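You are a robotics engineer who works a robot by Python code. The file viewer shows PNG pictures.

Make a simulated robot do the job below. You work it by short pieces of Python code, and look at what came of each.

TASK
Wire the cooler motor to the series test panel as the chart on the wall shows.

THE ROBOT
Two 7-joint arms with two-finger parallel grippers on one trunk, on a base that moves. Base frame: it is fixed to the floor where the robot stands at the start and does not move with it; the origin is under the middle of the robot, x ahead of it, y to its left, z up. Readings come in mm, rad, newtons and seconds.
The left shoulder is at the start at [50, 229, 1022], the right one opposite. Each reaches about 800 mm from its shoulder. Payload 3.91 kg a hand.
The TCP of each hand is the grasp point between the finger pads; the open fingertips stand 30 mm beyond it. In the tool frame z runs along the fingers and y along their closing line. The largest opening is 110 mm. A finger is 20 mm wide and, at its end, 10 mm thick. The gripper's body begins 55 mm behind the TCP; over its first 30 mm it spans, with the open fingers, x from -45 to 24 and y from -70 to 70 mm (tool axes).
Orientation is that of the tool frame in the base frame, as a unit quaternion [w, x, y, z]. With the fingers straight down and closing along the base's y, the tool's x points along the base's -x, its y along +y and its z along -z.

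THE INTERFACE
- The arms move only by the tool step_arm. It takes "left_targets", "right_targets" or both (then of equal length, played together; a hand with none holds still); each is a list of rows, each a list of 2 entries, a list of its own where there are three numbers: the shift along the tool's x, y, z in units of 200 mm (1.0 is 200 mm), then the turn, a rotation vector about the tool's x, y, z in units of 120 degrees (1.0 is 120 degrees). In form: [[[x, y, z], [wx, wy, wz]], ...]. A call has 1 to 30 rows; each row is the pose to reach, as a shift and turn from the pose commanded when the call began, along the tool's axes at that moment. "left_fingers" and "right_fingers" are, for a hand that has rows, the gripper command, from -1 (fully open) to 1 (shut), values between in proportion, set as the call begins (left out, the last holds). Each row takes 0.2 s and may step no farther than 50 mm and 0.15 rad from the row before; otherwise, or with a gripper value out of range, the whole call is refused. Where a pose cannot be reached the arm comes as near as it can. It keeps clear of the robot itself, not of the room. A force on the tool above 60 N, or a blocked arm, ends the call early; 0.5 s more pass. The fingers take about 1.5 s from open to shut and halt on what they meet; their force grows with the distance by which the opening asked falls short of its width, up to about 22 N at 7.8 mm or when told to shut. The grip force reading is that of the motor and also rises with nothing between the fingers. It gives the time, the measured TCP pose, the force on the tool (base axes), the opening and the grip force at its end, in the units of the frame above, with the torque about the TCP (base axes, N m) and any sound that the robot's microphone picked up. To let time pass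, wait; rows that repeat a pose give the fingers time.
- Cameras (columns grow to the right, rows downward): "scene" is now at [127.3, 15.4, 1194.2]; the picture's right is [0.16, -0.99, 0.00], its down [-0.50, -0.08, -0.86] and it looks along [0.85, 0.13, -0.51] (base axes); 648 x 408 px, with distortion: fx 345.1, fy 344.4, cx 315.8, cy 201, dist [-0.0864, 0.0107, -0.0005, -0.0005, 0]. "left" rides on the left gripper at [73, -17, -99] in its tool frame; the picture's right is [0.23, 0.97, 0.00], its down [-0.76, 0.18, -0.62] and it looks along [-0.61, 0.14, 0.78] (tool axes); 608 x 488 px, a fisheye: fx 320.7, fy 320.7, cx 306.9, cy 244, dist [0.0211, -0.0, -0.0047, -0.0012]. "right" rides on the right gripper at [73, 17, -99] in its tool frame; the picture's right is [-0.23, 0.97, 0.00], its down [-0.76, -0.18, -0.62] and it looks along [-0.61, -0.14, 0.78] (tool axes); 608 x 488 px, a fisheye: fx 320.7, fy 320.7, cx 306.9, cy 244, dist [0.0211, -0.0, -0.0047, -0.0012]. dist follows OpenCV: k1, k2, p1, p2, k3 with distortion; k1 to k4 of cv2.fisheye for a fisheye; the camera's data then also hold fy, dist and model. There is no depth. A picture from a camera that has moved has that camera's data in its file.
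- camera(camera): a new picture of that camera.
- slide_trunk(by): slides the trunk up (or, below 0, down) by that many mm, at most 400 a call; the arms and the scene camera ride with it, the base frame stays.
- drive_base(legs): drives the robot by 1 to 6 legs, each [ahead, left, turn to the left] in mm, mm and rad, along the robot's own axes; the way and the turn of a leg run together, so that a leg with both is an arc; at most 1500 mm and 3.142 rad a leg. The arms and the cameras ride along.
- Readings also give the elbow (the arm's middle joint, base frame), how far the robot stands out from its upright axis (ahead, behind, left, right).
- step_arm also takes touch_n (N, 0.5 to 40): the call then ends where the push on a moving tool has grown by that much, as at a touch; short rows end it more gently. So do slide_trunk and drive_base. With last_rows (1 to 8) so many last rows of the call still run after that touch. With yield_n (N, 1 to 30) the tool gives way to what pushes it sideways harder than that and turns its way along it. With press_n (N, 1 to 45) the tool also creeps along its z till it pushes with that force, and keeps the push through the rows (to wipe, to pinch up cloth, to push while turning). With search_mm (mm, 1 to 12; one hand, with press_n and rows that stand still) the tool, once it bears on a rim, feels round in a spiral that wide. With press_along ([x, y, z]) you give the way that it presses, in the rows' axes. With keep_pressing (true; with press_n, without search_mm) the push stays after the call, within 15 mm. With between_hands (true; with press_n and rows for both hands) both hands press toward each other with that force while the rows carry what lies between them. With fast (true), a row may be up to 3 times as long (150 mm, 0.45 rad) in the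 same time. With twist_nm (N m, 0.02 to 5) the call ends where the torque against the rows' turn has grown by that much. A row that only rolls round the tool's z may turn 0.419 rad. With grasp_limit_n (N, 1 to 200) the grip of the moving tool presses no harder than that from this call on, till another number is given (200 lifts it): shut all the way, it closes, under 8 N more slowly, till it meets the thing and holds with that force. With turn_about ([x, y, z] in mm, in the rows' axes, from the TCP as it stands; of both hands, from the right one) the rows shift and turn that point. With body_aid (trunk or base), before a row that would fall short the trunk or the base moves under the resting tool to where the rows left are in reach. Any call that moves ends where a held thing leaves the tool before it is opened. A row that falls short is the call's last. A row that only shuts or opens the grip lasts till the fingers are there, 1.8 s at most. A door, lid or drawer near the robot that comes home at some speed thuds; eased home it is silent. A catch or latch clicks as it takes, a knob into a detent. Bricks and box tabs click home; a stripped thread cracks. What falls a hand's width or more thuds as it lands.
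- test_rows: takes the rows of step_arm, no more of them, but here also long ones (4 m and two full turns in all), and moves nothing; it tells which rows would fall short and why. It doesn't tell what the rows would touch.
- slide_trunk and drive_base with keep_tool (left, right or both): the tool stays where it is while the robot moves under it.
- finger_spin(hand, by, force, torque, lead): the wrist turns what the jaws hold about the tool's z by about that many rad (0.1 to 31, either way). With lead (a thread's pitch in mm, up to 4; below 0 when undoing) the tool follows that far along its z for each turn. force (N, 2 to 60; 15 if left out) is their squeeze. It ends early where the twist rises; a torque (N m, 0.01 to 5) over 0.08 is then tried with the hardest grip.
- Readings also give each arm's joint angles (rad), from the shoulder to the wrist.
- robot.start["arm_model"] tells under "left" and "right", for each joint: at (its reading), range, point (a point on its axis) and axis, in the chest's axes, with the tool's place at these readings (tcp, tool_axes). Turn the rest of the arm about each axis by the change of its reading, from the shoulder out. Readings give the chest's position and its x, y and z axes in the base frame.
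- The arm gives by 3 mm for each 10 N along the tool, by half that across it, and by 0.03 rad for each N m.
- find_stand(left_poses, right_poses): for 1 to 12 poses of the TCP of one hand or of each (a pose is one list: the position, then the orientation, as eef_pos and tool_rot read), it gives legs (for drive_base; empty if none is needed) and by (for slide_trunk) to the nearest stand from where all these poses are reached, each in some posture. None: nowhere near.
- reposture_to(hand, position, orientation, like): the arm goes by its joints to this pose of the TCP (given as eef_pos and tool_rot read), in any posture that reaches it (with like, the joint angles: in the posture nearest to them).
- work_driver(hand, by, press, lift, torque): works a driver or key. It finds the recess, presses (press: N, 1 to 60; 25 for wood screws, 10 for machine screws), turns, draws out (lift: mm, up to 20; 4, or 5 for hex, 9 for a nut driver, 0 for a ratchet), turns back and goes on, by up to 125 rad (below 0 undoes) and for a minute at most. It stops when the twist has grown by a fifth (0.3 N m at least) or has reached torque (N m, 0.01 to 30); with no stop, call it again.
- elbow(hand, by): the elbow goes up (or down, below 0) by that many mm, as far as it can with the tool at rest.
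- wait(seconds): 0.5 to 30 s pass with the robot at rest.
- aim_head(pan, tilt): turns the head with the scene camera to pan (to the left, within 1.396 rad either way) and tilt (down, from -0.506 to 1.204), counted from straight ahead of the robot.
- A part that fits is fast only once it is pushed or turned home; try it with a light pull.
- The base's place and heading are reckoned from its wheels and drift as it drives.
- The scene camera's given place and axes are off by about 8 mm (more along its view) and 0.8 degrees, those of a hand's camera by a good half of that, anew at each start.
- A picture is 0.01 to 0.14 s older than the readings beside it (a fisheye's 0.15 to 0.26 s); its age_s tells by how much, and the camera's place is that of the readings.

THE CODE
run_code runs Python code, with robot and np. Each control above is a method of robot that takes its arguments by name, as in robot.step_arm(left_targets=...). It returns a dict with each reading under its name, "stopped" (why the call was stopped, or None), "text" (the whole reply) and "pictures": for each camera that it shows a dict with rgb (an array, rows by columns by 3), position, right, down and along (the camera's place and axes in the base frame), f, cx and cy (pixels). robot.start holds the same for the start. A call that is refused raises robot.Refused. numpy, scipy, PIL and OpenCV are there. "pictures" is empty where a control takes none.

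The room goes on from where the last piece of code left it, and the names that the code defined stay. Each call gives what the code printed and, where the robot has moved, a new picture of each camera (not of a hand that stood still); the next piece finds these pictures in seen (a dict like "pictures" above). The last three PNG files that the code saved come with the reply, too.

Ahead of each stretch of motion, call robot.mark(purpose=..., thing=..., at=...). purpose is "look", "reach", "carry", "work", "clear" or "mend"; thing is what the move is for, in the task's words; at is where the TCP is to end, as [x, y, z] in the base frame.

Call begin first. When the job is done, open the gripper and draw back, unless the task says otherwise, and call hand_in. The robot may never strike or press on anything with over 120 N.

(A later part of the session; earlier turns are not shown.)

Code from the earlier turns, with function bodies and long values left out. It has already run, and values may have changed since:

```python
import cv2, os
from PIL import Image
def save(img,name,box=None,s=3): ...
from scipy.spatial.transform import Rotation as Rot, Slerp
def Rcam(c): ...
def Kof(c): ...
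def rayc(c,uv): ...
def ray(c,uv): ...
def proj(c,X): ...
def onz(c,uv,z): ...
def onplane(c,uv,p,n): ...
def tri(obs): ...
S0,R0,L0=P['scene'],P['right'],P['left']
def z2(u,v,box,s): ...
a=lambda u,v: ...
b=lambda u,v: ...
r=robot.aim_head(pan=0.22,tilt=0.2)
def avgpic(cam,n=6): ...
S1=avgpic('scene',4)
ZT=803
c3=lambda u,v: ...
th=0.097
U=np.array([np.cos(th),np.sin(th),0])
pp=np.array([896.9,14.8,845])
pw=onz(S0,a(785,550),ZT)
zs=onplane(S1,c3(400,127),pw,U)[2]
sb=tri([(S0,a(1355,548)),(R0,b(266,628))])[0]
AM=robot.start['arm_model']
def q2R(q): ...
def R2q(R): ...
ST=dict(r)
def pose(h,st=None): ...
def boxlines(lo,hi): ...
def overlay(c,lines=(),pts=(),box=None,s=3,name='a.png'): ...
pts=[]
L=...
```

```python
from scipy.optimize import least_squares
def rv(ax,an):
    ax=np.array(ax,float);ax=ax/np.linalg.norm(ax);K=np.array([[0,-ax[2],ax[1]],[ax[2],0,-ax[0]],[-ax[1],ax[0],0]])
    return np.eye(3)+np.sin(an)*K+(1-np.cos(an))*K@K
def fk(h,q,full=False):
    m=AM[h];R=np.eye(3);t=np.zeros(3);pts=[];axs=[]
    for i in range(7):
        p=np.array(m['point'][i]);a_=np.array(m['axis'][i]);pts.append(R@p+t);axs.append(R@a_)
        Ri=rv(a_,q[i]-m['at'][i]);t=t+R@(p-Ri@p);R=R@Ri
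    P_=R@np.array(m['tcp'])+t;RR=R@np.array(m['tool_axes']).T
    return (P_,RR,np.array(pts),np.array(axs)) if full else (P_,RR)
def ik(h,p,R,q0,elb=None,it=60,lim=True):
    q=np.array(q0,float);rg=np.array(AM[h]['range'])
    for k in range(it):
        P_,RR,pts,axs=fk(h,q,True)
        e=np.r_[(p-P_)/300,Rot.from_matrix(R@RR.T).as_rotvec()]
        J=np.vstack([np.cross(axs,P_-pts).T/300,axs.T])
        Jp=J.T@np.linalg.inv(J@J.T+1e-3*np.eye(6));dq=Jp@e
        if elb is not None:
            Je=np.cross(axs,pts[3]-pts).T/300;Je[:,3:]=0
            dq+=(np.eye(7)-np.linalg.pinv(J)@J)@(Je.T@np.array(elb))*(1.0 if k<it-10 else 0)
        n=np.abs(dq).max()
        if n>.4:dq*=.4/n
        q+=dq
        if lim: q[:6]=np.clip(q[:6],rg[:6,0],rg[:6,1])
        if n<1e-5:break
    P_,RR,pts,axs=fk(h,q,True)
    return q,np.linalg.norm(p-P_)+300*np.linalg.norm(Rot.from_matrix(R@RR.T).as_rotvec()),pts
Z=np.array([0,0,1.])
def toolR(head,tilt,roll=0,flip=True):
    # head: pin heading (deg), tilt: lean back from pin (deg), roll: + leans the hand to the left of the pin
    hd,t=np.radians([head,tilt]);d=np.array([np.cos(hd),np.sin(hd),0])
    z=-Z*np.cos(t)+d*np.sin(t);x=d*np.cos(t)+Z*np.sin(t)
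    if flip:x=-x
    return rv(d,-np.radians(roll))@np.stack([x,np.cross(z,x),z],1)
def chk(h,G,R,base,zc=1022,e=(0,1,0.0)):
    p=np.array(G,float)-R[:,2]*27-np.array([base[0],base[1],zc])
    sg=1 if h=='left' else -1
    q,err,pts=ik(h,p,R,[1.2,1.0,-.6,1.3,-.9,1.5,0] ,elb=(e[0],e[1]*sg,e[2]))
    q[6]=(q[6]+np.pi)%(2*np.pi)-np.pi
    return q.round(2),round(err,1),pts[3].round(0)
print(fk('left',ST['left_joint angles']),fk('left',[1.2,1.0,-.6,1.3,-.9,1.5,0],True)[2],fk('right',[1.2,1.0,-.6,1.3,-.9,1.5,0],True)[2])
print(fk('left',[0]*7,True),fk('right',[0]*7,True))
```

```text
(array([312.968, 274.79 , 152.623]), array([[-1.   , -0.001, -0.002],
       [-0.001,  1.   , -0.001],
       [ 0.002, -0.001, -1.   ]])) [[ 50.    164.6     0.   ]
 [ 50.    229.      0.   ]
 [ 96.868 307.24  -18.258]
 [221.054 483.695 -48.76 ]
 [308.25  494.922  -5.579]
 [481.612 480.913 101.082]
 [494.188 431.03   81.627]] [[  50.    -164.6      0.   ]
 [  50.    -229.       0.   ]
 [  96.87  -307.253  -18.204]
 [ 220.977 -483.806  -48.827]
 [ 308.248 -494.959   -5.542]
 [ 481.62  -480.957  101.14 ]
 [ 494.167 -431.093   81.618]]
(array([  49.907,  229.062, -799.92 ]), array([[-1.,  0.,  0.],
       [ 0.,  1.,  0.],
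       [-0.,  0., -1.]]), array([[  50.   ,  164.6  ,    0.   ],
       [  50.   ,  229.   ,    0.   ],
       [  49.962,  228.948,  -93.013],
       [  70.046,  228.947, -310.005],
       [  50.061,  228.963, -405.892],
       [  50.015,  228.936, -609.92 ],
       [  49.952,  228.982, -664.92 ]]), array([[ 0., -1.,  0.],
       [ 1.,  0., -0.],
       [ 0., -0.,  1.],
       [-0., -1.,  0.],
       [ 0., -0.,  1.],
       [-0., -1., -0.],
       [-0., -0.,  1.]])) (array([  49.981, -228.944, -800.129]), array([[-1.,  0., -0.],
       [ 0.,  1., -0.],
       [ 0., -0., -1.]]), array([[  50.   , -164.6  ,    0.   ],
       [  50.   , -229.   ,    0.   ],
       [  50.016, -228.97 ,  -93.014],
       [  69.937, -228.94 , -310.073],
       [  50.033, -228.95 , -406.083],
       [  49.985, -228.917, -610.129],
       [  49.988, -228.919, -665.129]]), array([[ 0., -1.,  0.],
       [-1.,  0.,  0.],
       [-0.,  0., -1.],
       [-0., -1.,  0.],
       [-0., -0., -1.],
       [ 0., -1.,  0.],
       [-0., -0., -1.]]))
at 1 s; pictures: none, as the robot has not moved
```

```python
import warnings;warnings.filterwarnings('ignore')
from scipy.optimize import brentq
RG=np.array(AM['left']['range']);RT0=np.diag([-1.,1,-1])
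def w0(q4): E=np.array([20,0,-310.]);return E+rv([0,-1,0],q4)@(np.array([0,0,-610.])-E)
def sweep(h,p,R,n=72):
    sg=1 if h=='left' else -1
    S=np.array([50,229.*sg,0]);W=p-190*R[:,2]-S;D=np.linalg.norm(W)
    if D>610.5 or D<np.linalg.norm(w0(2.513)): return []
    q4=brentq(lambda x:np.linalg.norm(w0(x))-D,.14,2.514)
    a0=w0(q4)/D;b0=W/D;ax=np.cross(a0,b0);Ra=rv(ax,np.arctan2(np.linalg.norm(ax),a0@b0))
    out=[]
    for s in np.linspace(0,2*np.pi,n,endpoint=False):
        Rs=rv(b0,s)@Ra;e=Rot.from_matrix(Rs).as_euler('YXZ')
        Rw=(Rs@rv([0,-1,0],q4)).T@R@RT0.T;w=Rot.from_matrix(Rw).as_euler('ZYZ')
        wr=lambda x:(x+np.pi)%(2*np.pi)-np.pi
        for ee in (e,np.array([e[0]+np.pi,np.pi-e[1],e[2]+np.pi])):
            for ww in (w,np.array([w[0]+np.pi,-w[1],w[2]+np.pi])):
                q=wr(np.array([-ee[0],sg*ee[1],sg*ee[2],q4,sg*ww[0],-ww[1],sg*ww[2]]))
                m=min((q-RG[:,0]).min(),(RG[:,1]-q).min())
                if m>0 and q[5]>0: out.append((q,m,S+Rs@np.array([20,0,-310.])))
    return out
def rep(n,h,G,R,base,zc=1022):
    p=np.array(G,float)-R[:,2]*27-np.array([base[0],base[1],zc]);o=sweep(h,p,R)
    sg=1 if h=='left' else -1
    D=np.linalg.norm(p-190*R[:,2]-np.array([50,229.*sg,0]))
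    W=p-190*R[:,2]-np.array([50,229.*sg,0]);side=np.cross(Z,W)*sg;side/=np.linalg.norm(side)
    o=[x for x in o if (x[2]-np.array([50,229.*sg,0]))@side>0]
    if not o: print(n,h,'NONE D',round(D));return
    bq=max(o,key=lambda x:x[1]);ez=[x[2][2] for x in o]
    print(n,h,'D',round(D),'n',len(o),'ez',round(min(ez)),round(max(ez)),'best',bq[0].round(2),'m',round(bq[1],2),bq[2].round())
for base,zc in [((-570,100),1022),((-570,100),1120)]:
    print(base,zc)
    for fl in (True,False):
        print(' flip',fl)
        t=22 if fl else 35
        for n,h,G,hd,ro in [('red1','left',(52,480,810),5,0),('red2','left',(75,449,810),5,0),('LAMP','left',(-20,0,845),0,0),('RUN','left',(-237,4,850),0,0),
           ('blk1','left',(-170,334,810),155,0),('NEU','left',(-20,-75,845),0,25),('COM','left',(-237,63,850),0,0),
           ('yel','right',(-1,168,810),-92,0),('CAP','right',(-20,-150,845),0,-25),('START','right',(-237,123,850),0,0),('yel','left',(-39,168,810),-92,0),('START','left',(-237,123,850),0,0)]:
            rep('  '+n,h,G,toolR(hd,t,ro,fl),base,zc)
```

```text
(-570, 100) 1022
 flip True
  red1 left D 512 n 25 ez -145 129 best [ 1.76  0.89 -1.93  1.29 -1.58  1.07 -2.63] m 0.37 [256. 459.  33.]
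  red2 left D 526 n 24 ez -144 108 best [ 1.71  0.79 -1.85  1.2  -1.61  1.1  -2.61] m 0.39 [281. 435.  26.]
  LAMP left D 533 n 27 ez -111 156 best [ 1.65 -0.1  -1.6   1.15 -1.85  1.45 -1.87] m 0.3 [356. 179.  23.]
  RUN left D 384 n 20 ez -40 250 best [ 1.71 -0.07 -1.57  1.92 -1.8   1.68 -1.16] m 0.33 [355. 186.  42.]
  blk1 left D 425 n 14 ez -31 159 best [ 1.95  0.7  -2.12  1.74 -1.15  1.58  0.45] m 0.42 [285. 415.  82.]
  NEU left D 526 n 30 ez -144 153 best [ 1.58 -0.06 -1.56  1.2  -1.84  1.07 -1.73] m 0.34 [358. 190.   2.]
  COM left D 335 n 21 ez -44 270 best [ 1.79  0.11 -1.62  2.11 -1.75  1.59 -1.14] m 0.4 [353. 244.  67.]
  yel right NONE D 645
  CAP right D 432 n 29 ez -210 157 best [ 1.33  1.06 -1.24  1.7  -1.56  1.14 -2.46] m 0.54 [ 214. -491.  -33.]
  START right D 324 n 21 ez -39 273 best [ 2.39 -0.01 -2.04  2.16 -1.42  0.95 -1.13] m 0.36 [ 268. -208.  221.]
  yel left D 490 n 25 ez -170 145 best [ 1.75  0.5  -1.88  1.41 -1.09  1.1   2.31] m 0.69 [328. 361.  43.]
  START left D 290 n 21 ez -49 283 best [ 1.64  0.32 -1.51  2.29 -1.83  1.74 -1.21] m 0.23 [350. 307.  21.]
 flip False
  red1 left D 471 n 30 ez -207 148 best [ 1.54  1.04 -1.63  1.52 -1.96  0.98  0.69] m 0.9 [223. 487.  -7.]
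  red2 left D 485 n 29 ez -196 128 best [ 1.51  0.93 -1.58  1.44 -1.99  1.01  0.72] m 0.87 [250. 466. -13.]
  LAMP left D 499 n 24 ez -126 165 best [ 1.57 -0.05 -1.56  1.36 -2.18  1.49  1.44] m 0.35 [359. 193.  -2.]
  RUN left D 362 n 17 ez -23 240 best [ 1.78 -0.14 -1.66  2.01 -1.94  1.71  2.14] m 0.26 [347. 165.  62.]
  blk1 left D 467 n 9 ez 7 127 best [ 1.88  0.56 -2.15  1.54 -1.04  1.75 -2.76] m 0.24 [312. 378.  73.]
  NEU left D 499 n 26 ez -154 156 best [ 1.53 -0.05 -1.58  1.36 -2.21  1.11  1.7 ] m 0.35 [358. 193. -12.]
  COM left D 310 n 20 ez -23 266 best [ 1.8   0.03 -1.68  2.21 -1.95  1.7   2.17] m 0.3 [353. 219.  68.]
  yel right NONE D 673
  CAP right D 388 n 33 ez -244 185 best [ 1.69  1.17 -1.77  1.9  -1.73  0.76  0.94] m 0.62 [ 188. -507.   13.]
  START right D 298 n 19 ez -18 269 best [ 2.48 -0.14 -2.05  2.26 -1.66  0.98  2.35] m 0.26 [ 244. -168.  235.]
  yel left D 488 n 26 ez -197 119 best [ 1.54  0.62 -1.64  1.42 -1.09  1.08 -0.95] m 0.92 [313. 394.  -8.]
  START left D 260 n 20 ez -26 279 best [ 1.64  0.25 -1.6   2.39 -2.05  1.84  2.09] m 0.12 [355. 285.  22.]
(-570, 100) 1120
 flip True
  red1 left D 523 n 21 ez -183 53 best [ 1.66  0.82 -2.11  1.22 -1.55  0.81 -2.6 ] m 0.4 [274. 444.   9.]
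  red2 left D 537 n 22 ez -176 50 best [ 1.61  0.72 -2.04  1.12 -1.56  0.85 -2.59] m 0.42 [295. 420.  -0.]
  LAMP left D 538 n 24 ez -154 89 best [ 1.37 -0.11 -1.54  1.12 -2.14  1.41 -1.88] m 0.29 [350. 176. -59.]
  RUN left D 389 n 19 ez -154 164 best [ 1.45 -0.08 -1.72  1.89 -2.08  1.64 -1.15] m 0.32 [355. 185. -39.]
  blk1 left D 438 n 14 ez -116 97 best [ 1.64  0.7  -2.01  1.67 -1.37  1.51  0.48] m 0.5 [299. 415.   8.]
  NEU left D 534 n 29 ez -187 87 best [ 1.35 -0.08 -1.56  1.14 -2.05  0.99 -1.74] m 0.32 [350. 185. -68.]
  COM left D 341 n 21 ez -164 196 best [ 1.52  0.1  -1.78  2.09 -2.06  1.58 -1.11] m 0.42 [360. 239. -19.]
  yel right NONE D 654
  CAP right D 442 n 29 ez -253 125 best [ 1.32  1.05 -1.53  1.66 -1.57  0.85 -2.51] m 0.5 [ 216. -489.  -41.]
  START right D 330 n 22 ez -162 207 best [ 1.89  0.01 -2.04  2.13 -1.89  1.21 -0.95] m 0.38 [ 347. -214.   89.]
  yel left D 502 n 28 ez -225 74 best [ 1.49  0.49 -1.8   1.34 -1.28  1.03  2.28] m 0.72 [332. 357. -27.]
  START left D 296 n 23 ez -153 221 best [ 1.35  0.33 -1.66  2.26 -2.19  1.72 -1.23] m 0.25 [342. 310. -67.]
 flip False
  red1 left D 488 n 24 ez -239 46 best [ 1.39  0.99 -1.72  1.43 -2.07  0.76  0.79] m 0.79 [234. 477. -37.]
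  red2 left D 501 n 24 ez -229 47 best [ 1.37  0.88 -1.68  1.35 -2.09  0.8   0.81] m 0.77 [258. 455. -45.]
  LAMP left D 509 n 21 ez -155 95 best [ 1.32 -0.06 -1.57  1.31 -2.42  1.42  1.44] m 0.34 [349. 190. -76.]
  RUN left D 373 n 17 ez -283 118 best [ 1.43 -0.14 -1.8   1.96 -2.3   1.76  2.12] m 0.24 [350. 165. -47.]
  blk1 left D 484 n 11 ez -78 63 best [ 1.54  0.57 -1.95  1.45 -1.3   1.73 -2.73] m 0.27 [320. 381. -16.]
  NEU left D 512 n 23 ez -183 83 best [ 1.29 -0.07 -1.59  1.29 -2.45  1.04  1.7 ] m 0.34 [346. 189. -86.]
  COM left D 323 n 17 ez -135 166 best [ 1.64 -0.03 -1.95  2.16 -2.21  1.61  2.28] m 0.35 [359. 201.  14.]
  yel right NONE D 685
  CAP right D 404 n 30 ez -279 135 best [ 1.52  1.12 -1.87  1.83 -1.94  0.53  1.04] m 0.68 [ 202. -500.  -14.]
  START right D 312 n 18 ez -300 170 best [ 1.8  -0.06 -2.05  2.2  -2.15  1.47  2.39] m 0.31 [ 353. -193.   60.]
  yel left D 504 n 28 ez -234 55 best [ 1.29  0.58 -1.54  1.33 -1.25  1.02 -1.03] m 0.98 [309. 382. -75.]
  START left D 276 n 20 ez -306 190 best [ 1.41  0.24 -1.83  2.34 -2.42  1.79  2.1 ] m 0.18 [351. 285. -55.]
at 1 s; pictures: none, as the robot has not moved
```

```python
def grid(lo,hi,st=5):
    ax=[np.linspace(l,h,max(2,int(np.ceil((h-l)/st))+1)) for l,h in zip(lo,hi)]
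    g=np.stack(np.meshgrid(*ax,indexing='ij'),-1).reshape(-1,3)
    m=np.any((np.abs(g-np.array(lo))<1e-6)|(np.abs(g-np.array(hi))<1e-6),1);return g[m]
def cyl(r,z0,z1):
    t=np.linspace(0,2*np.pi,36,endpoint=False);return np.array([[r*np.cos(x),r*np.sin(x),z] for x in t for z in np.linspace(z0,z1,12)])
def handpts(h,w=14):
    sy=-17 if h=='left' else 17
    return {'fing':np.vstack([grid((-10,w/2,-55),(10,w/2+13,30)),grid((-10,-w/2-13,-55),(10,-w/2,30))]),'body':grid((-24,-62,-104),(24,62,-55)),
     'bump':grid((-45,-30,-120),(-24,30,-55)),'cam':grid((50,sy-18,-130),(95,sy+18,-88)),'flange':cyl(44,-108,-230)}
def sdbox(P_,lo,hi):
    c=(np.array(lo)+hi)/2.;e=(np.array(hi)-lo)/2.;d=np.abs(P_-c)-e
    return np.linalg.norm(np.maximum(d,0),axis=1)+np.minimum(d.max(1),0)
def sdcyl(P_,c,r,z0,z1):
    d=np.stack([np.hypot(P_[:,0]-c[0],P_[:,1]-c[1])-r,np.abs(P_[:,2]-(z0+z1)/2)-(z1-z0)/2],1)
    return np.linalg.norm(np.maximum(d,0),axis=1)+np.minimum(d.max(1),0)
MC=(-154.6,-110)
ENV={'panel':lambda P_:sdbox(P_,(0,-189,803),(80,116,944)),'motor':lambda P_:np.minimum(sdcyl(P_,MC,63,803,905),sdcyl(P_,MC,50,803,920)),
 'shaft':lambda P_:np.minimum(sdcyl(P_,MC,16,803,933),sdcyl(P_,MC,6,803,987)),'box':lambda P_:sdbox(P_,(-217,-30,803),(-149,157,894)),
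 'lamp':lambda P_:sdcyl(P_,(40,38),30,943,1070),'cap':lambda P_:sdbox(P_,(20,-150,943),(60,-68,987)),'wall':lambda P_:122-P_[:,0]}
def clear(h,G,R,w=14,d=27):
    p=np.array(G,float)-R[:,2]*d;res=[]
    for k,X in handpts(h,w).items():
        Y=p+X@R.T
        for e,f in ENV.items(): res.append((round(float(f(Y).min())),k,e))
    return sorted(res)
for n,h,v,sg in [('CAP','right',-150,-1),('NEU','left',-75,1),('LAMP','left',0,1)]:
    for t in (18,24,30):
        for ro in (0,20,30,40):
            R=toolR(0,t,sg*ro);res={}
            for u in (-20,-32,-45):
                for d,k,e in clear(h,(u,v,845),R): res[(k,e)]=min(res.get((k,e),999),d)
            print(n,t,ro,sorted([(d,k) for k,d in res.items() if k[0]!='fing'])[:3])
```

```text
CAP 18 0 [(-8, ('cam', 'shaft')), (3, ('bump', 'panel')), (5, ('cam', 'motor'))]
CAP 18 20 [(3, ('bump', 'panel')), (6, ('cam', 'motor')), (16, ('body', 'motor'))]
CAP 18 30 [(3, ('bump', 'panel')), (10, ('cam', 'motor')), (22, ('body', 'motor'))]
CAP 18 40 [(3, ('bump', 'panel')), (17, ('cam', 'motor')), (23, ('body', 'panel'))]
CAP 24 0 [(-11, ('cam', 'shaft')), (-9, ('cam', 'motor')), (0, ('body', 'motor'))]
CAP 24 20 [(-5, ('cam', 'motor')), (7, ('body', 'motor')), (12, ('bump', 'panel'))]
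CAP 24 30 [(-2, ('cam', 'motor')), (12, ('bump', 'panel')), (13, ('body', 'motor'))]
CAP 24 40 [(6, ('cam', 'motor')), (12, ('bump', 'panel')), (19, ('body', 'motor'))]
CAP 30 0 [(-23, ('cam', 'motor')), (-11, ('cam', 'shaft')), (-7, ('body', 'motor'))]
CAP 30 20 [(-16, ('cam', 'motor')), (-1, ('body', 'motor')), (9, ('cam', 'shaft'))]
CAP 30 30 [(-12, ('cam', 'motor')), (4, ('body', 'motor')), (20, ('cam', 'shaft'))]
CAP 30 40 [(-6, ('cam', 'motor')), (10, ('body', 'motor')), (22, ('bump', 'panel'))]
NEU 18 0 [(-8, ('cam', 'shaft')), (3, ('bump', 'panel')), (5, ('cam', 'motor'))]
NEU 18 20 [(3, ('bump', 'panel')), (5, ('cam', 'motor')), (14, ('cam', 'shaft'))]
NEU 18 30 [(3, ('bump', 'panel')), (8, ('cam', 'motor')), (20, ('body', 'motor'))]
NEU 18 40 [(3, ('bump', 'panel')), (12, ('cam', 'box')), (13, ('cam', 'motor'))]
NEU 24 0 [(-15, ('cam', 'shaft')), (-9, ('cam', 'motor')), (0, ('body', 'motor'))]
NEU 24 20 [(-7, ('cam', 'motor')), (6, ('body', 'motor')), (9, ('cam', 'shaft'))]
NEU 24 30 [(-4, ('cam', 'motor')), (12, ('body', 'motor')), (12, ('bump', 'panel'))]
NEU 24 40 [(1, ('cam', 'motor')), (2, ('cam', 'box')), (12, ('bump', 'panel'))]
NEU 30 0 [(-23, ('cam', 'motor')), (-16, ('cam', 'shaft')), (-7, ('body', 'motor'))]
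NEU 30 20 [(-17, ('cam', 'motor')), (-2, ('body', 'motor')), (5, ('cam', 'shaft'))]
NEU 30 30 [(-15, ('cam', 'motor')), (3, ('body', 'motor')), (13, ('cam', 'box'))]
NEU 30 40 [(-8, ('cam', 'motor')), (2, ('cam', 'box')), (8, ('body', 'motor'))]
LAMP 18 0 [(3, ('bump', 'panel')), (15, ('bump', 'lamp')), (18, ('body', 'motor'))]
LAMP 18 20 [(3, ('bump', 'panel')), (16, ('bump', 'lamp')), (23, ('body', 'panel'))]
LAMP 18 30 [(3, ('bump', 'panel')), (15, ('bump', 'lamp')), (20, ('cam', 'box'))]
LAMP 18 40 [(3, ('bump', 'panel')), (12, ('cam', 'box')), (15, ('bump', 'lamp'))]
LAMP 24 0 [(11, ('body', 'motor')), (12, ('bump', 'panel')), (14, ('cam', 'motor'))]
LAMP 24 20 [(12, ('bump', 'panel')), (13, ('cam', 'box')), (25, ('bump', 'lamp'))]
LAMP 24 30 [(8, ('cam', 'box')), (12, ('bump', 'panel')), (24, ('bump', 'lamp'))]
LAMP 24 40 [(1, ('cam', 'box')), (12, ('bump', 'panel')), (23, ('bump', 'lamp'))]
LAMP 30 0 [(3, ('cam', 'box')), (4, ('body', 'motor')), (12, ('cam', 'motor'))]
LAMP 30 20 [(0, ('cam', 'box')), (22, ('bump', 'panel')), (28, ('body', 'box'))]
LAMP 30 30 [(-4, ('cam', 'box')), (19, ('body', 'box')), (22, ('bump', 'panel'))]
LAMP 30 40 [(-10, ('cam', 'box')), (12, ('flange', 'box')), (18, ('body', 'box'))]
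at 1 s; pictures: none, as the robot has not moved
```

```python
O=np.array([896.9,14.8,0.]);TH=0.097
def TR(): return rv(Z,TH)
def w2t(X): return (np.array(X,float)-O)@TR()
def t2w(X): return O+np.array(X,float)@TR().T
print('table back-left',w2t(onz(S0,(82,155),803)),'left edge',w2t(onz(S0,(0,207),803)),'front-left',w2t(onz(L0,(515,272),803)))
for c in (L0,R0):
    print([onz(c,(u,0),150).round()[:2] for u in (100,200,300,400,500)])
save(L0['rgb'],'a.png',(400,100,608,440),4)
save(S0['rgb'],'b.png',(0,60,200,408),4)
save(L0['rgb'],'c.png',(200,0,340,40),8)
print(w2t(onz(L0,(440,142),0)),w2t(onz(R0,(535,55),0)))
```

```text
table back-left [127.531 839.58  803.   ] left edge [-176.561  846.149  803.   ] front-left [-240.631  853.522  803.   ]
[array([ 209., -500.]), array([ 206., -108.]), array([158., 215.]), array([ 65., 524.]), array([-95., 866.])]
[array([ -29., -717.]), array([ 144., -362.]), array([246., -48.]), array([300., 273.]), array([310., 655.])]
[-264.325  937.832    0.   ] [-262.615  931.903    0.   ]
at 1 s; pictures: a.png, b.png, c.png
```

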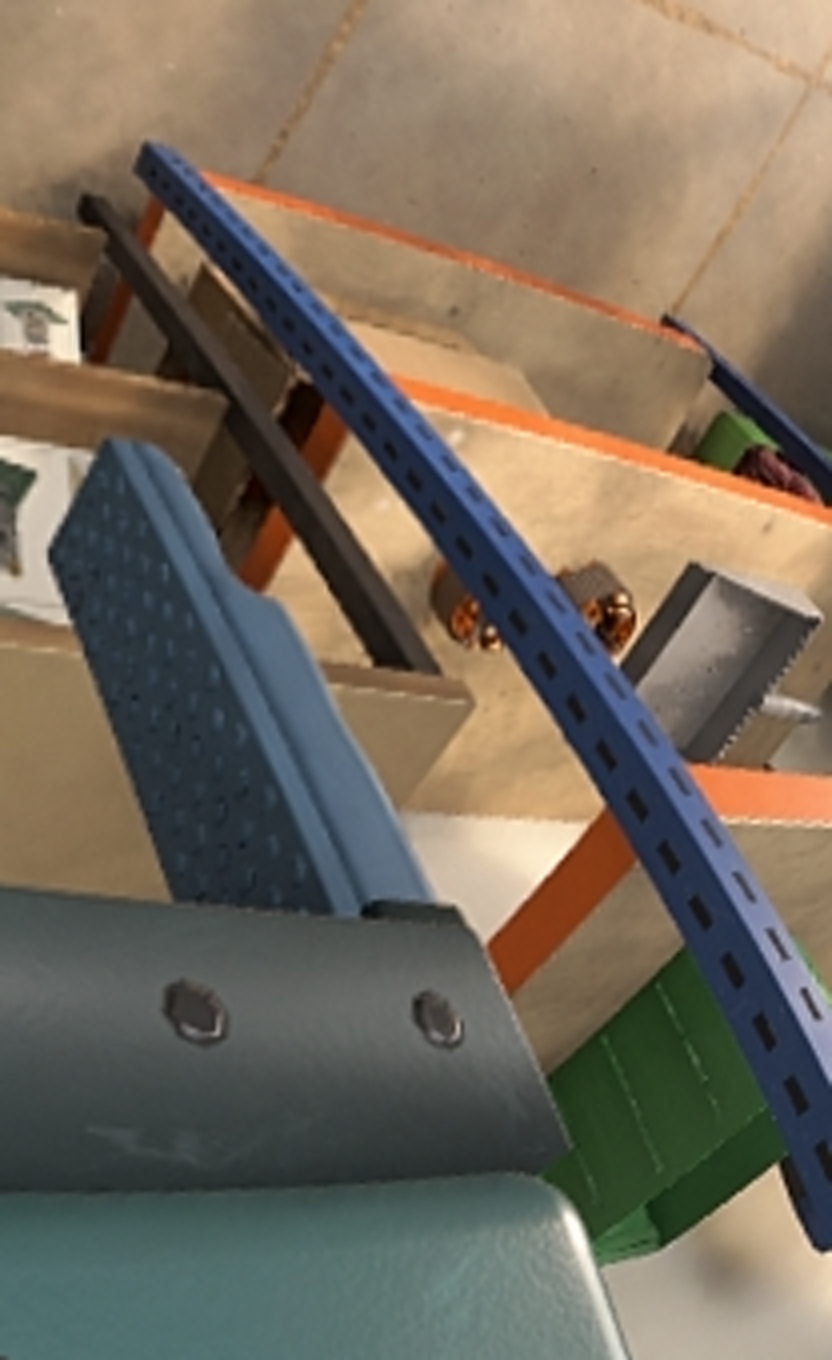

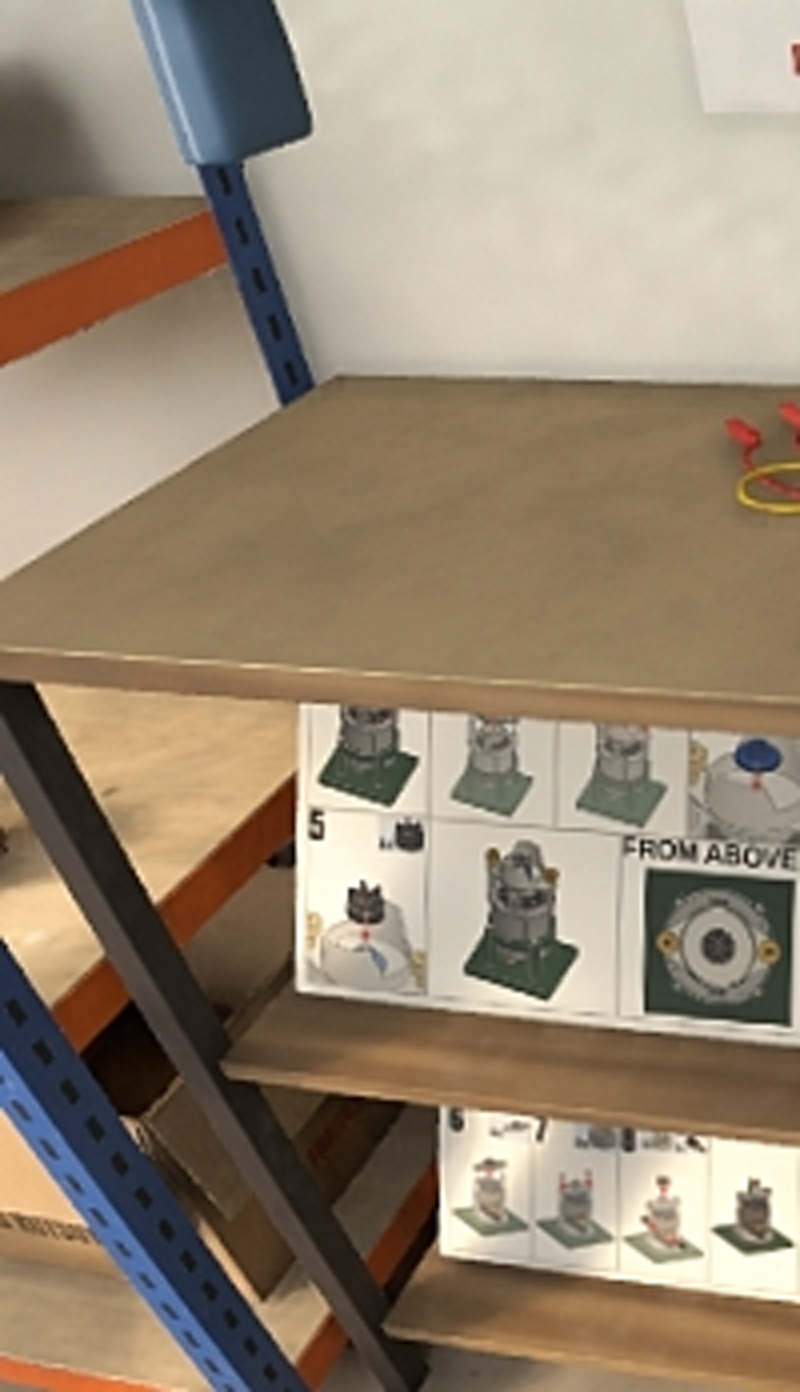

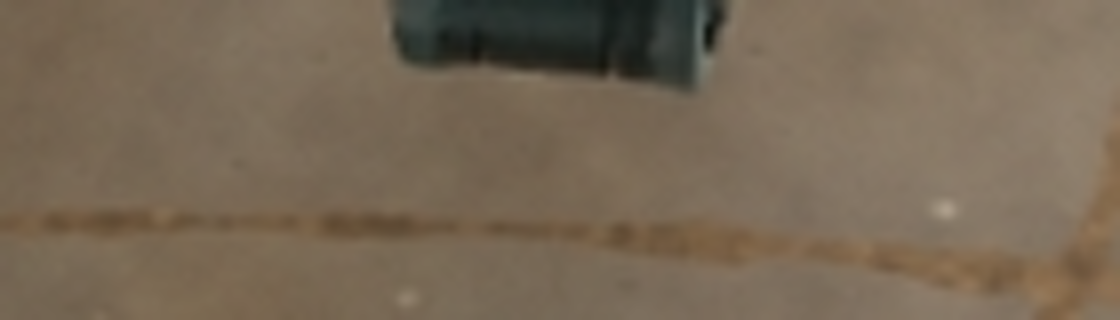

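```python
LOG=[]
def upd(r):
    global ST
    ST=dict(ST);ST.update({k:v for k,v in r.items()});return r
def show(r,hs=('left','right')):
    print('t',r.get('t'),'stopped',r.get('stopped'))
    for h in hs:
        if h+'_eef_pos' in r:
            print(h,'tcp',np.round(r[h+'_eef_pos'],1),'G',w2t(Gof(h,r)).round(1),'F',r[h+'_force'],'T',r[h+'_torque'],'open',r[h+'_opening'],r[h+'_gripper_force'],'\n   q',r[h+'_joint angles'],'elb',w2t(r[h+'_elbow']).round())
    print({k:v for k,v in r.items() if not k.startswith(('left','right')) and k not in('text','pictures','t','stopped','chest axes','arm_model')})
DG=27
def Gof(h,st=None): p,R=pose(h,st);return p+R[:,2]*DG
def tp(G,head,tilt=18,roll=0):
    R=TR()@toolR(head,tilt,roll);return t2w(G)-R[:,2]*DG,R
def path(W,vmax=40,wmax=.13,n=None,blend=.35,ease=2.0):
    # W: list of (p,R); blended polyline of the fingertip point, eased in and out
    Ps=np.array([w[0]+w[1][:,2]*DG for w in W]);Rs=Rot.from_matrix([w[1] for w in W])
    c=np.array([max(np.linalg.norm(Ps[i+1]-Ps[i])/vmax,np.linalg.norm(W[i+1][0]-W[i][0])/vmax,(Rs[i].inv()*Rs[i+1]).magnitude()/wmax,1e-3) for i in range(len(W)-1)])
    T=np.r_[0,np.cumsum(c)];sl=Slerp(T,Rs)
    lin=lambda t:np.array([np.interp(t,T,Ps[:,k]) for k in range(3)])
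    n=n or int(np.ceil(T[-1]+ease));e=min(ease,n/2)
    tt=np.linspace(0,n,n*20+1);v=np.minimum(1,np.minimum(tt,n-tt)/e);s=np.r_[0,np.cumsum((v[1:]+v[:-1])/2)];s=s/s[-1]*T[-1];s=np.minimum(s[20::20],T[-1])
    out=[]
    for t in s:
        p=lin(t);R=sl(t)
        for i in range(1,len(W)-1):
            bb=blend*min(c[i-1],c[i])
            if abs(t-T[i])<bb:
                x=(t-T[i]+bb)/(2*bb);w_=np.array([(1-x)**2,2*x*(1-x),x*x]);ts=[T[i]-bb,T[i],T[i]+bb]
                p=w_@np.array([lin(y) for y in ts]);R=sl(ts).mean(w_)
        R=R.as_matrix();out.append((p-R[:,2]*DG,R))
    return out
def torows(h,Ps):
    p0,R0_=pose(h)
    return [[(R0_.T@(p-p0)/200).tolist(),(Rot.from_matrix(R0_.T@R).as_rotvec()/np.radians(120)).tolist()] for p,R in Ps]
def rows(h,W,**k): return torows(h,path([pose(h)]+list(W),**k))
def fing(w): return float(np.clip(1-2*w/110,-1,1))
def mark(pu,th,p): robot.mark(purpose=pu,thing=th,at=[float(round(x,1)) for x in p])
def go(h,W,f=None,kw={},**k):
    a_={h+'_targets':rows(h,W,**k)}
    if f is not None:a_[h+'_fingers']=f
    r=upd(robot.step_arm(**a_,**kw));show(r,(h,));return r
BT=np.array([-555,150,0.]);BW=t2w(BT)
bx,by,bh=ST['robot x, y, heading']
def predrive(pr):
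    M=rv(Z,bh)@TR().T;return np.array([bx,by,0])+M@(pr[0]-BW),M@pr[1]
PL=predrive(tp((-30,470,990),5));PR=predrive(tp((-45,150,990),-90))
nl=len(rows('left',[PL]));nr=len(rows('right',[PR]));n=max(nl,nr)
print(PL[0],PR[0],nl,nr,BW)
print(robot.test_rows(left_targets=rows('left',[PL],n=n),right_targets=rows('right',[PR],n=n))['text'])
```

```text
[ 518.861  319.704 1015.679] [ 510.929    8.803 1015.679] 9 15 [329.982 110.344   0.   ]
every row is in reach
at 1 s; pictures: scene
```

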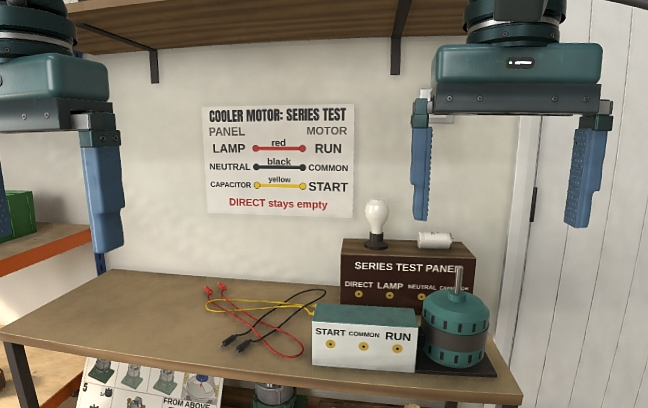

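```python
mark('reach','yellow lead',PR[0])
r=upd(robot.step_arm(left_targets=rows('left',[PL],n=n),right_targets=rows('right',[PR],n=n),left_fingers=fing(29),right_fingers=fing(29)))
show(r);print(r['left_elbow'],r['right_elbow'],r['pictures'].keys())
```

```text
t 4.6 stopped None
left tcp [ 519.1  319.8 1014.6] G [-338.2  340.   988.9] F [0.1, 0.6, 0.4] T [-0.01, 0.02, -0.03] open 28.8 0.0 
   q [-0.588, 2.346, 0.696, 1.597, -1.122, 1.25, -2.538] elb [-664.  495. 1200.]
right tcp [ 510.9   10.3 1015.5] G [-385.4   24.6  989.8] F [-0.3, -0.3, 0.2] T [0.04, 0.02, -0.03] open 28.9 0.0 
   q [2.194, -0.222, -2.173, 0.817, -0.855, 1.778, -0.759] elb [-610.  -98. 1185.]
{'trunk travel left (down, up)': [-242.0, 261.0], 'robot x, y, heading': [0.9, 2.5, -0.004], 'stands out': [567.0, 295.0, 515.0, 295.0], 'chest position': [-0.1, -0.7, 1021.4], 'head pan, tilt': [0.22, 0.202]}
[188.5, 443.5, 1199.6] [299.0, -142.3, 1184.7] dict_keys([])
at 5 s; pictures: scene, right, left
```

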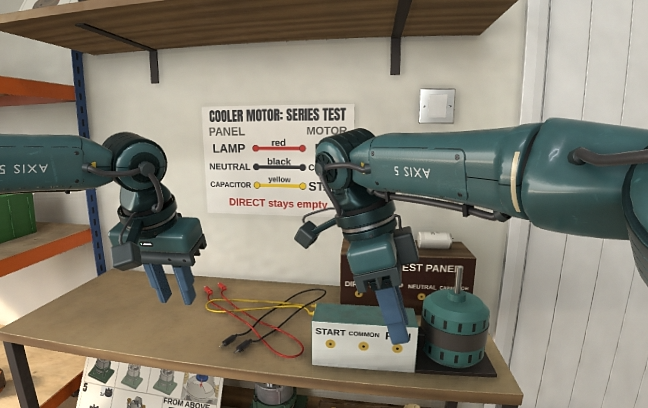

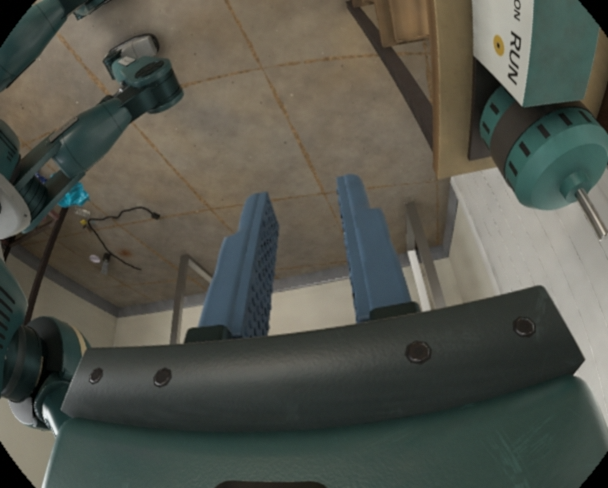

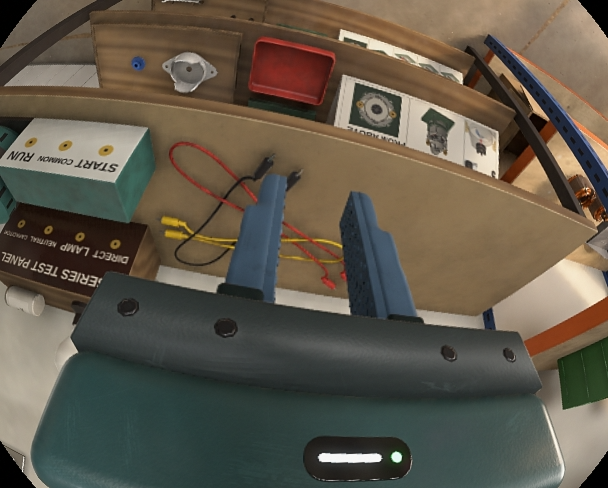

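```python
def snap(cam,n=4):
    c=avgpic(cam,n);c['cam']=cam;c['st']={k:v for k,v in ST.items() if k not in('pictures','text')};return c
S2,R2,L2=snap('scene'),snap('right'),snap('left')
L=[];pts=[]
p,R=pose('right')
for lo,hi in [((-24,-62,-104),(24,62,-55)),((-10,14.5,-55),(10,24.5,30)),((-10,-24.5,-55),(10,-14.5,30)),((-45,-30,-120),(-24,30,-55)),((50,-1,-130),(95,35,-88))]:
    L+=[(p+R@A,p+R@B) for A,B in boxlines(lo,hi)]
overlay(S2,L,[p+R@np.array([73,17,-99])],(280,170,440,355),7,'a.png')
save(L2['rgb'],'b.png',(0,100,370,320),5)
save(S2['rgb'],'c.png',(90,170,220,320),7)
```

```text
at 5 s; pictures: a.png, b.png, c.png
```

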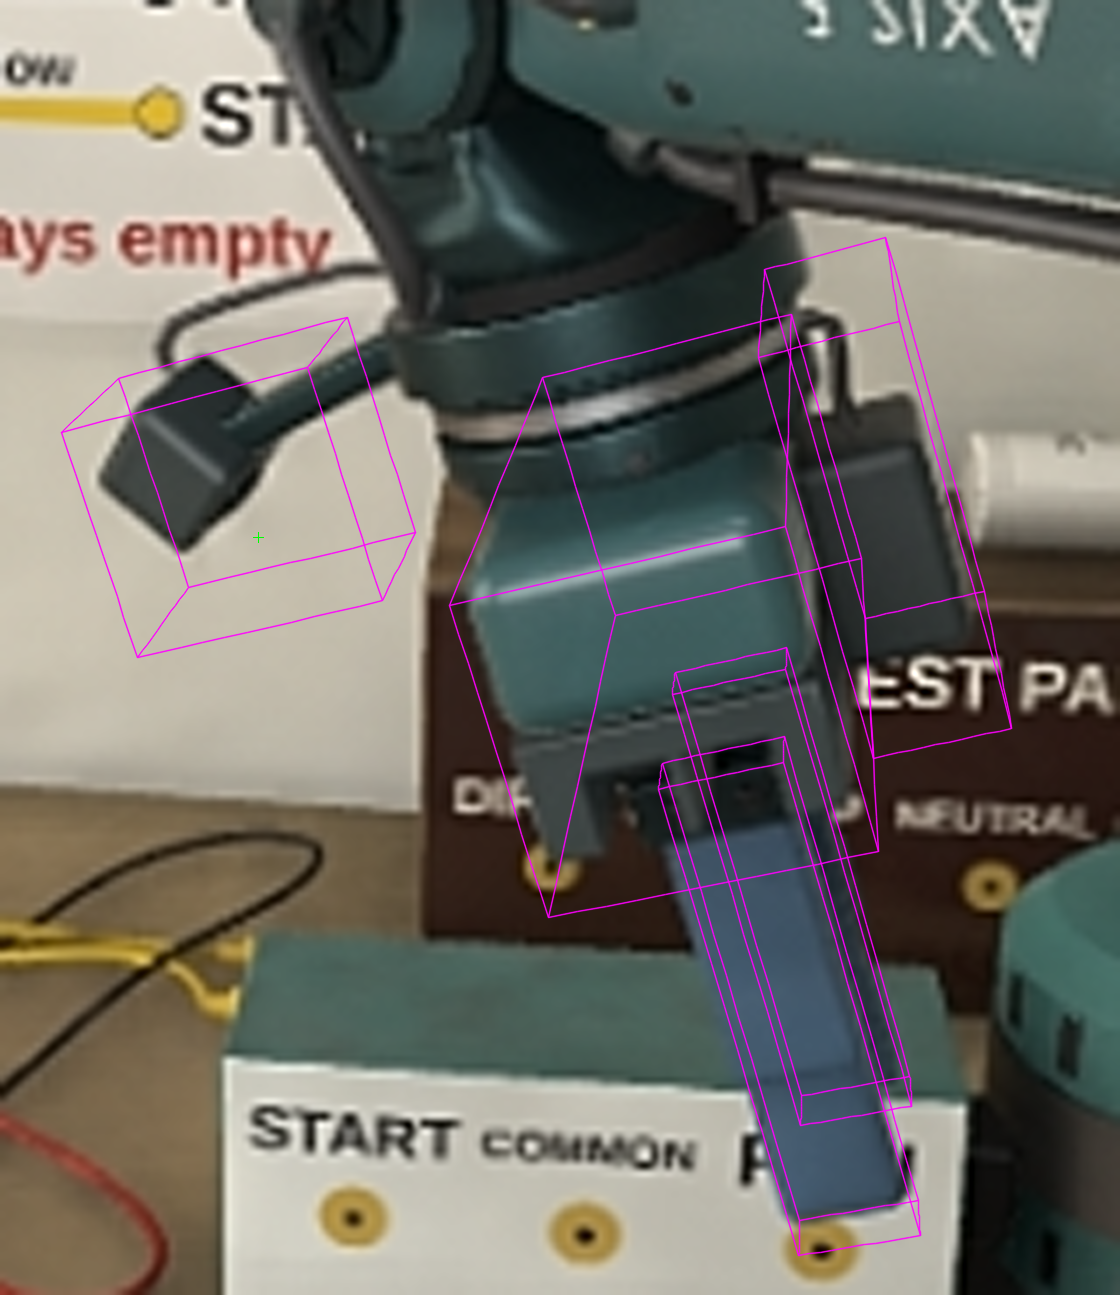

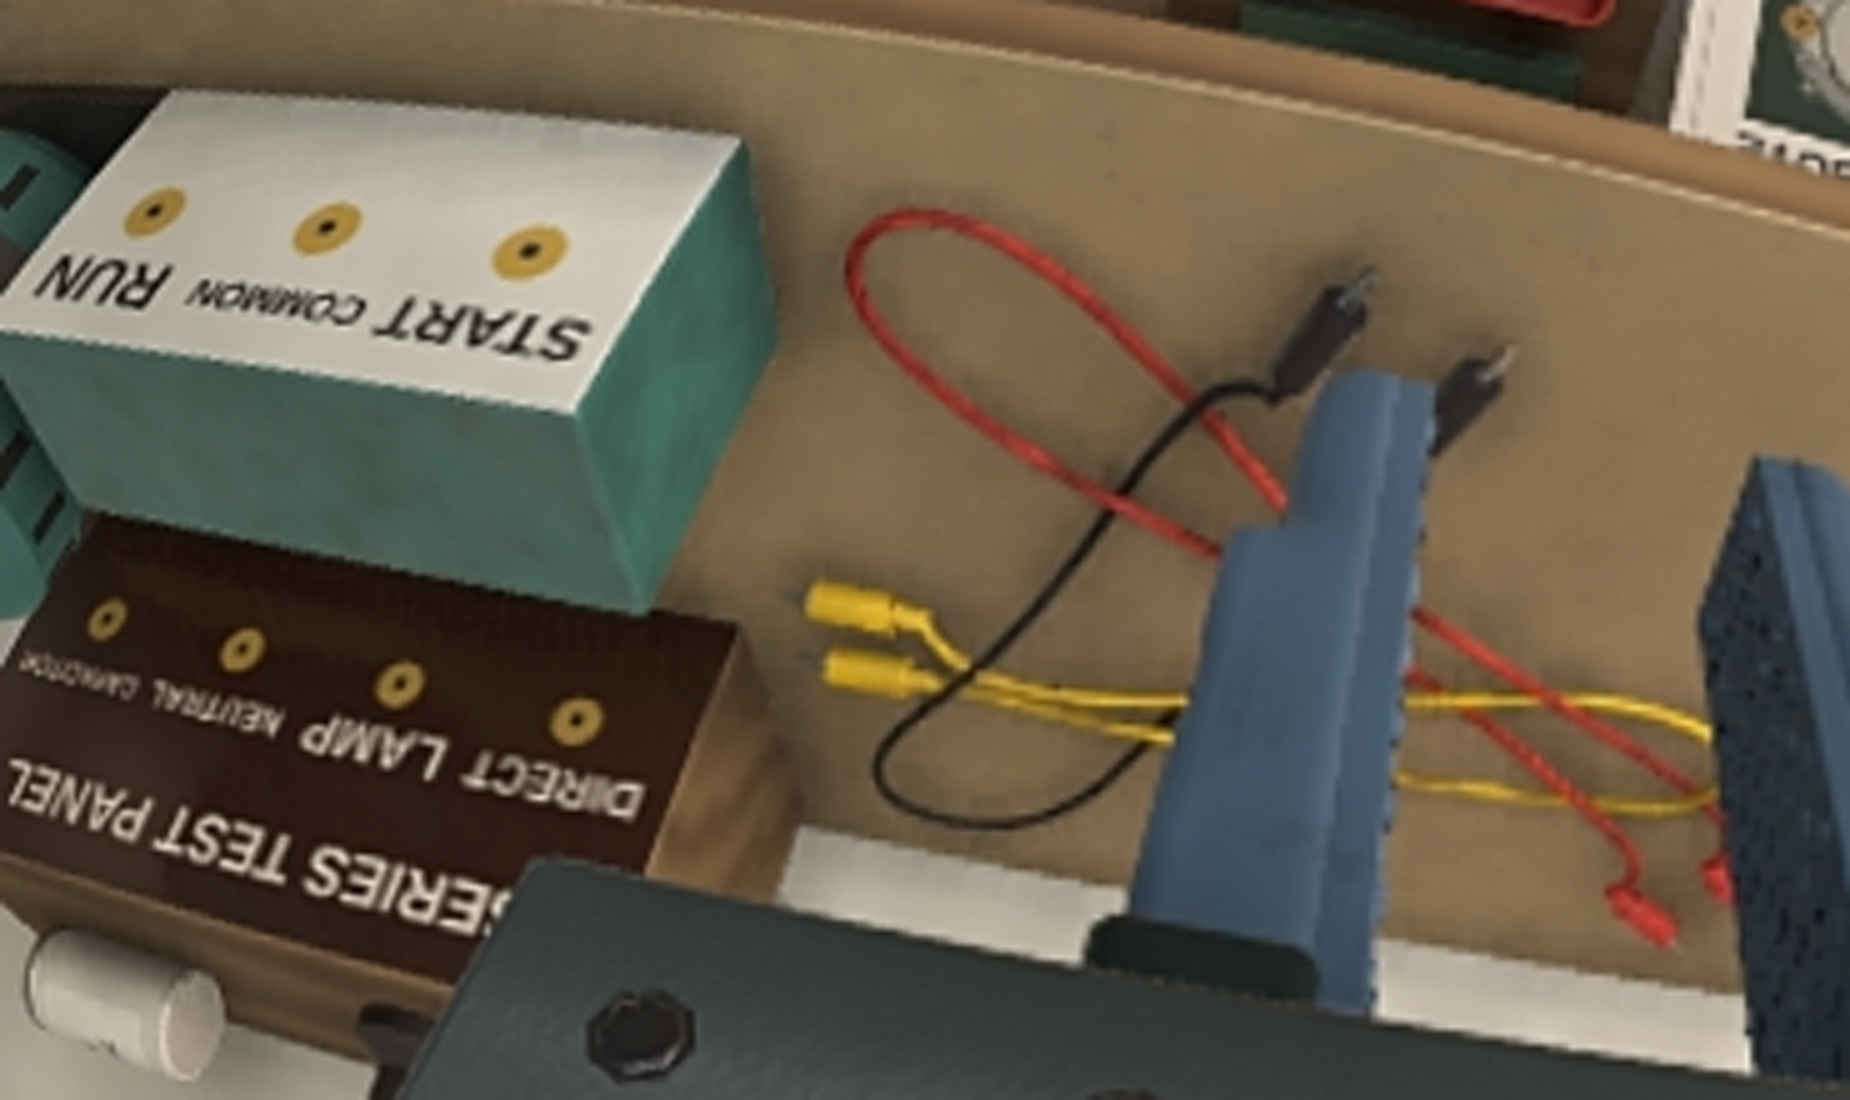

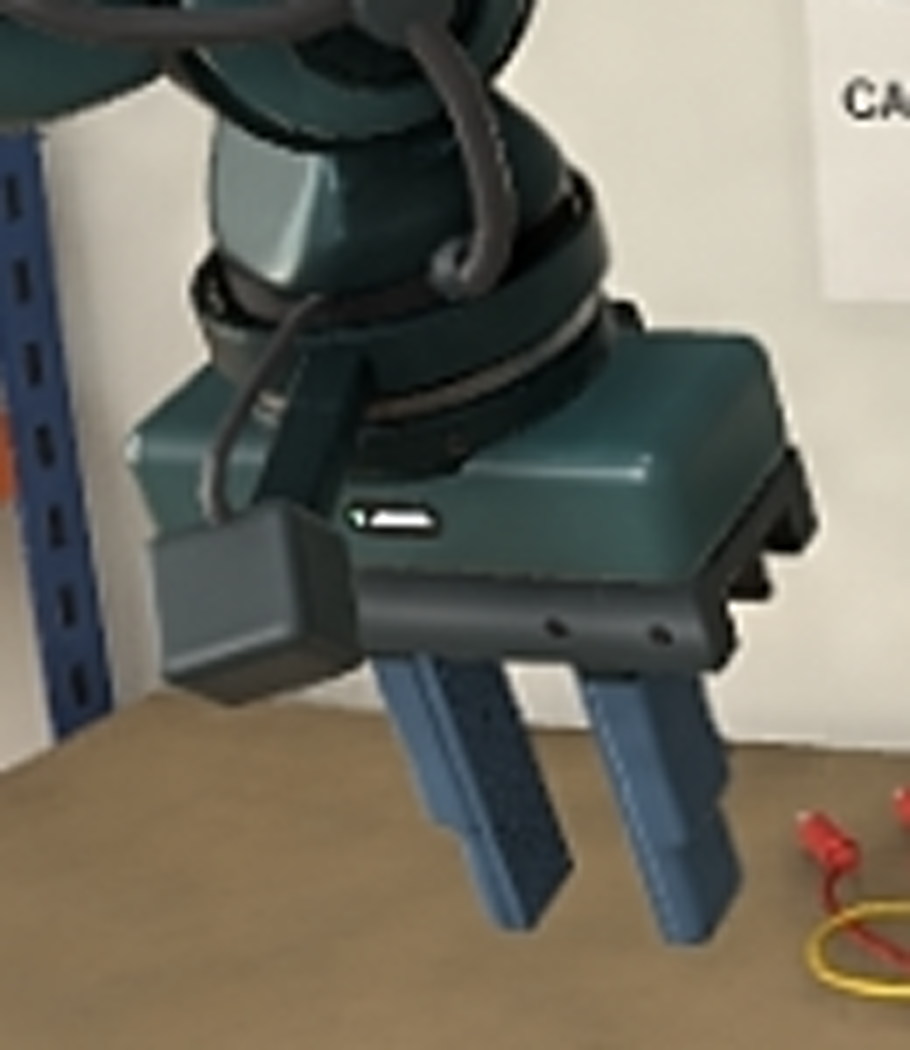

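```python
mark('reach','yellow lead',tp((-45,150,990),-90)[0])
d=rv(Z,-(bh+TH)/2)@(BW-np.array([bx,by,0]))
r=upd(robot.drive_base(legs=[[float(d[0]),float(d[1]),float(TH-bh)]]));show(r)
r=upd(robot.aim_head(pan=0.0,tilt=0.85))
S3,R3,L3=snap('scene'),snap('right'),snap('left')
save(S3['rgb'],'a.png',None,3);save(R3['rgb'],'b.png',(0,0,608,360),3);save(L3['rgb'],'c.png',(0,0,608,360),3)
```

```text
t 7.0 stopped None
left tcp [ 809.3  473.6 1014.8] G [-34.5 465.6 989.1] F [0.4, 0.5, -0.3] T [-0.05, -0.03, -0.02] open 28.8 0.2 
   q [-0.586, 2.344, 0.696, 1.597, -1.122, 1.25, -2.538] elb [-373.  589. 1200.]
right tcp [ 830.8  163.5 1015.1] G [-51.4 146.1 989.4] F [-0.8, 0.6, 0.9] T [-0.01, 0.03, -0.01] open 28.9 0.1 
   q [2.194, -0.222, -2.173, 0.815, -0.855, 1.778, -0.763] elb [-264.    3. 1185.]
{'trunk travel left (down, up)': [-242.0, 261.0], 'robot x, y, heading': [316.8, 105.6, 0.091], 'stands out': [568.0, 295.0, 516.0, 295.0], 'chest position': [323.0, 106.9, 1021.2], 'head pan, tilt': [0.22, 0.202]}
at 8 s; pictures: scene, right, left, a.png, b.png, c.png
```

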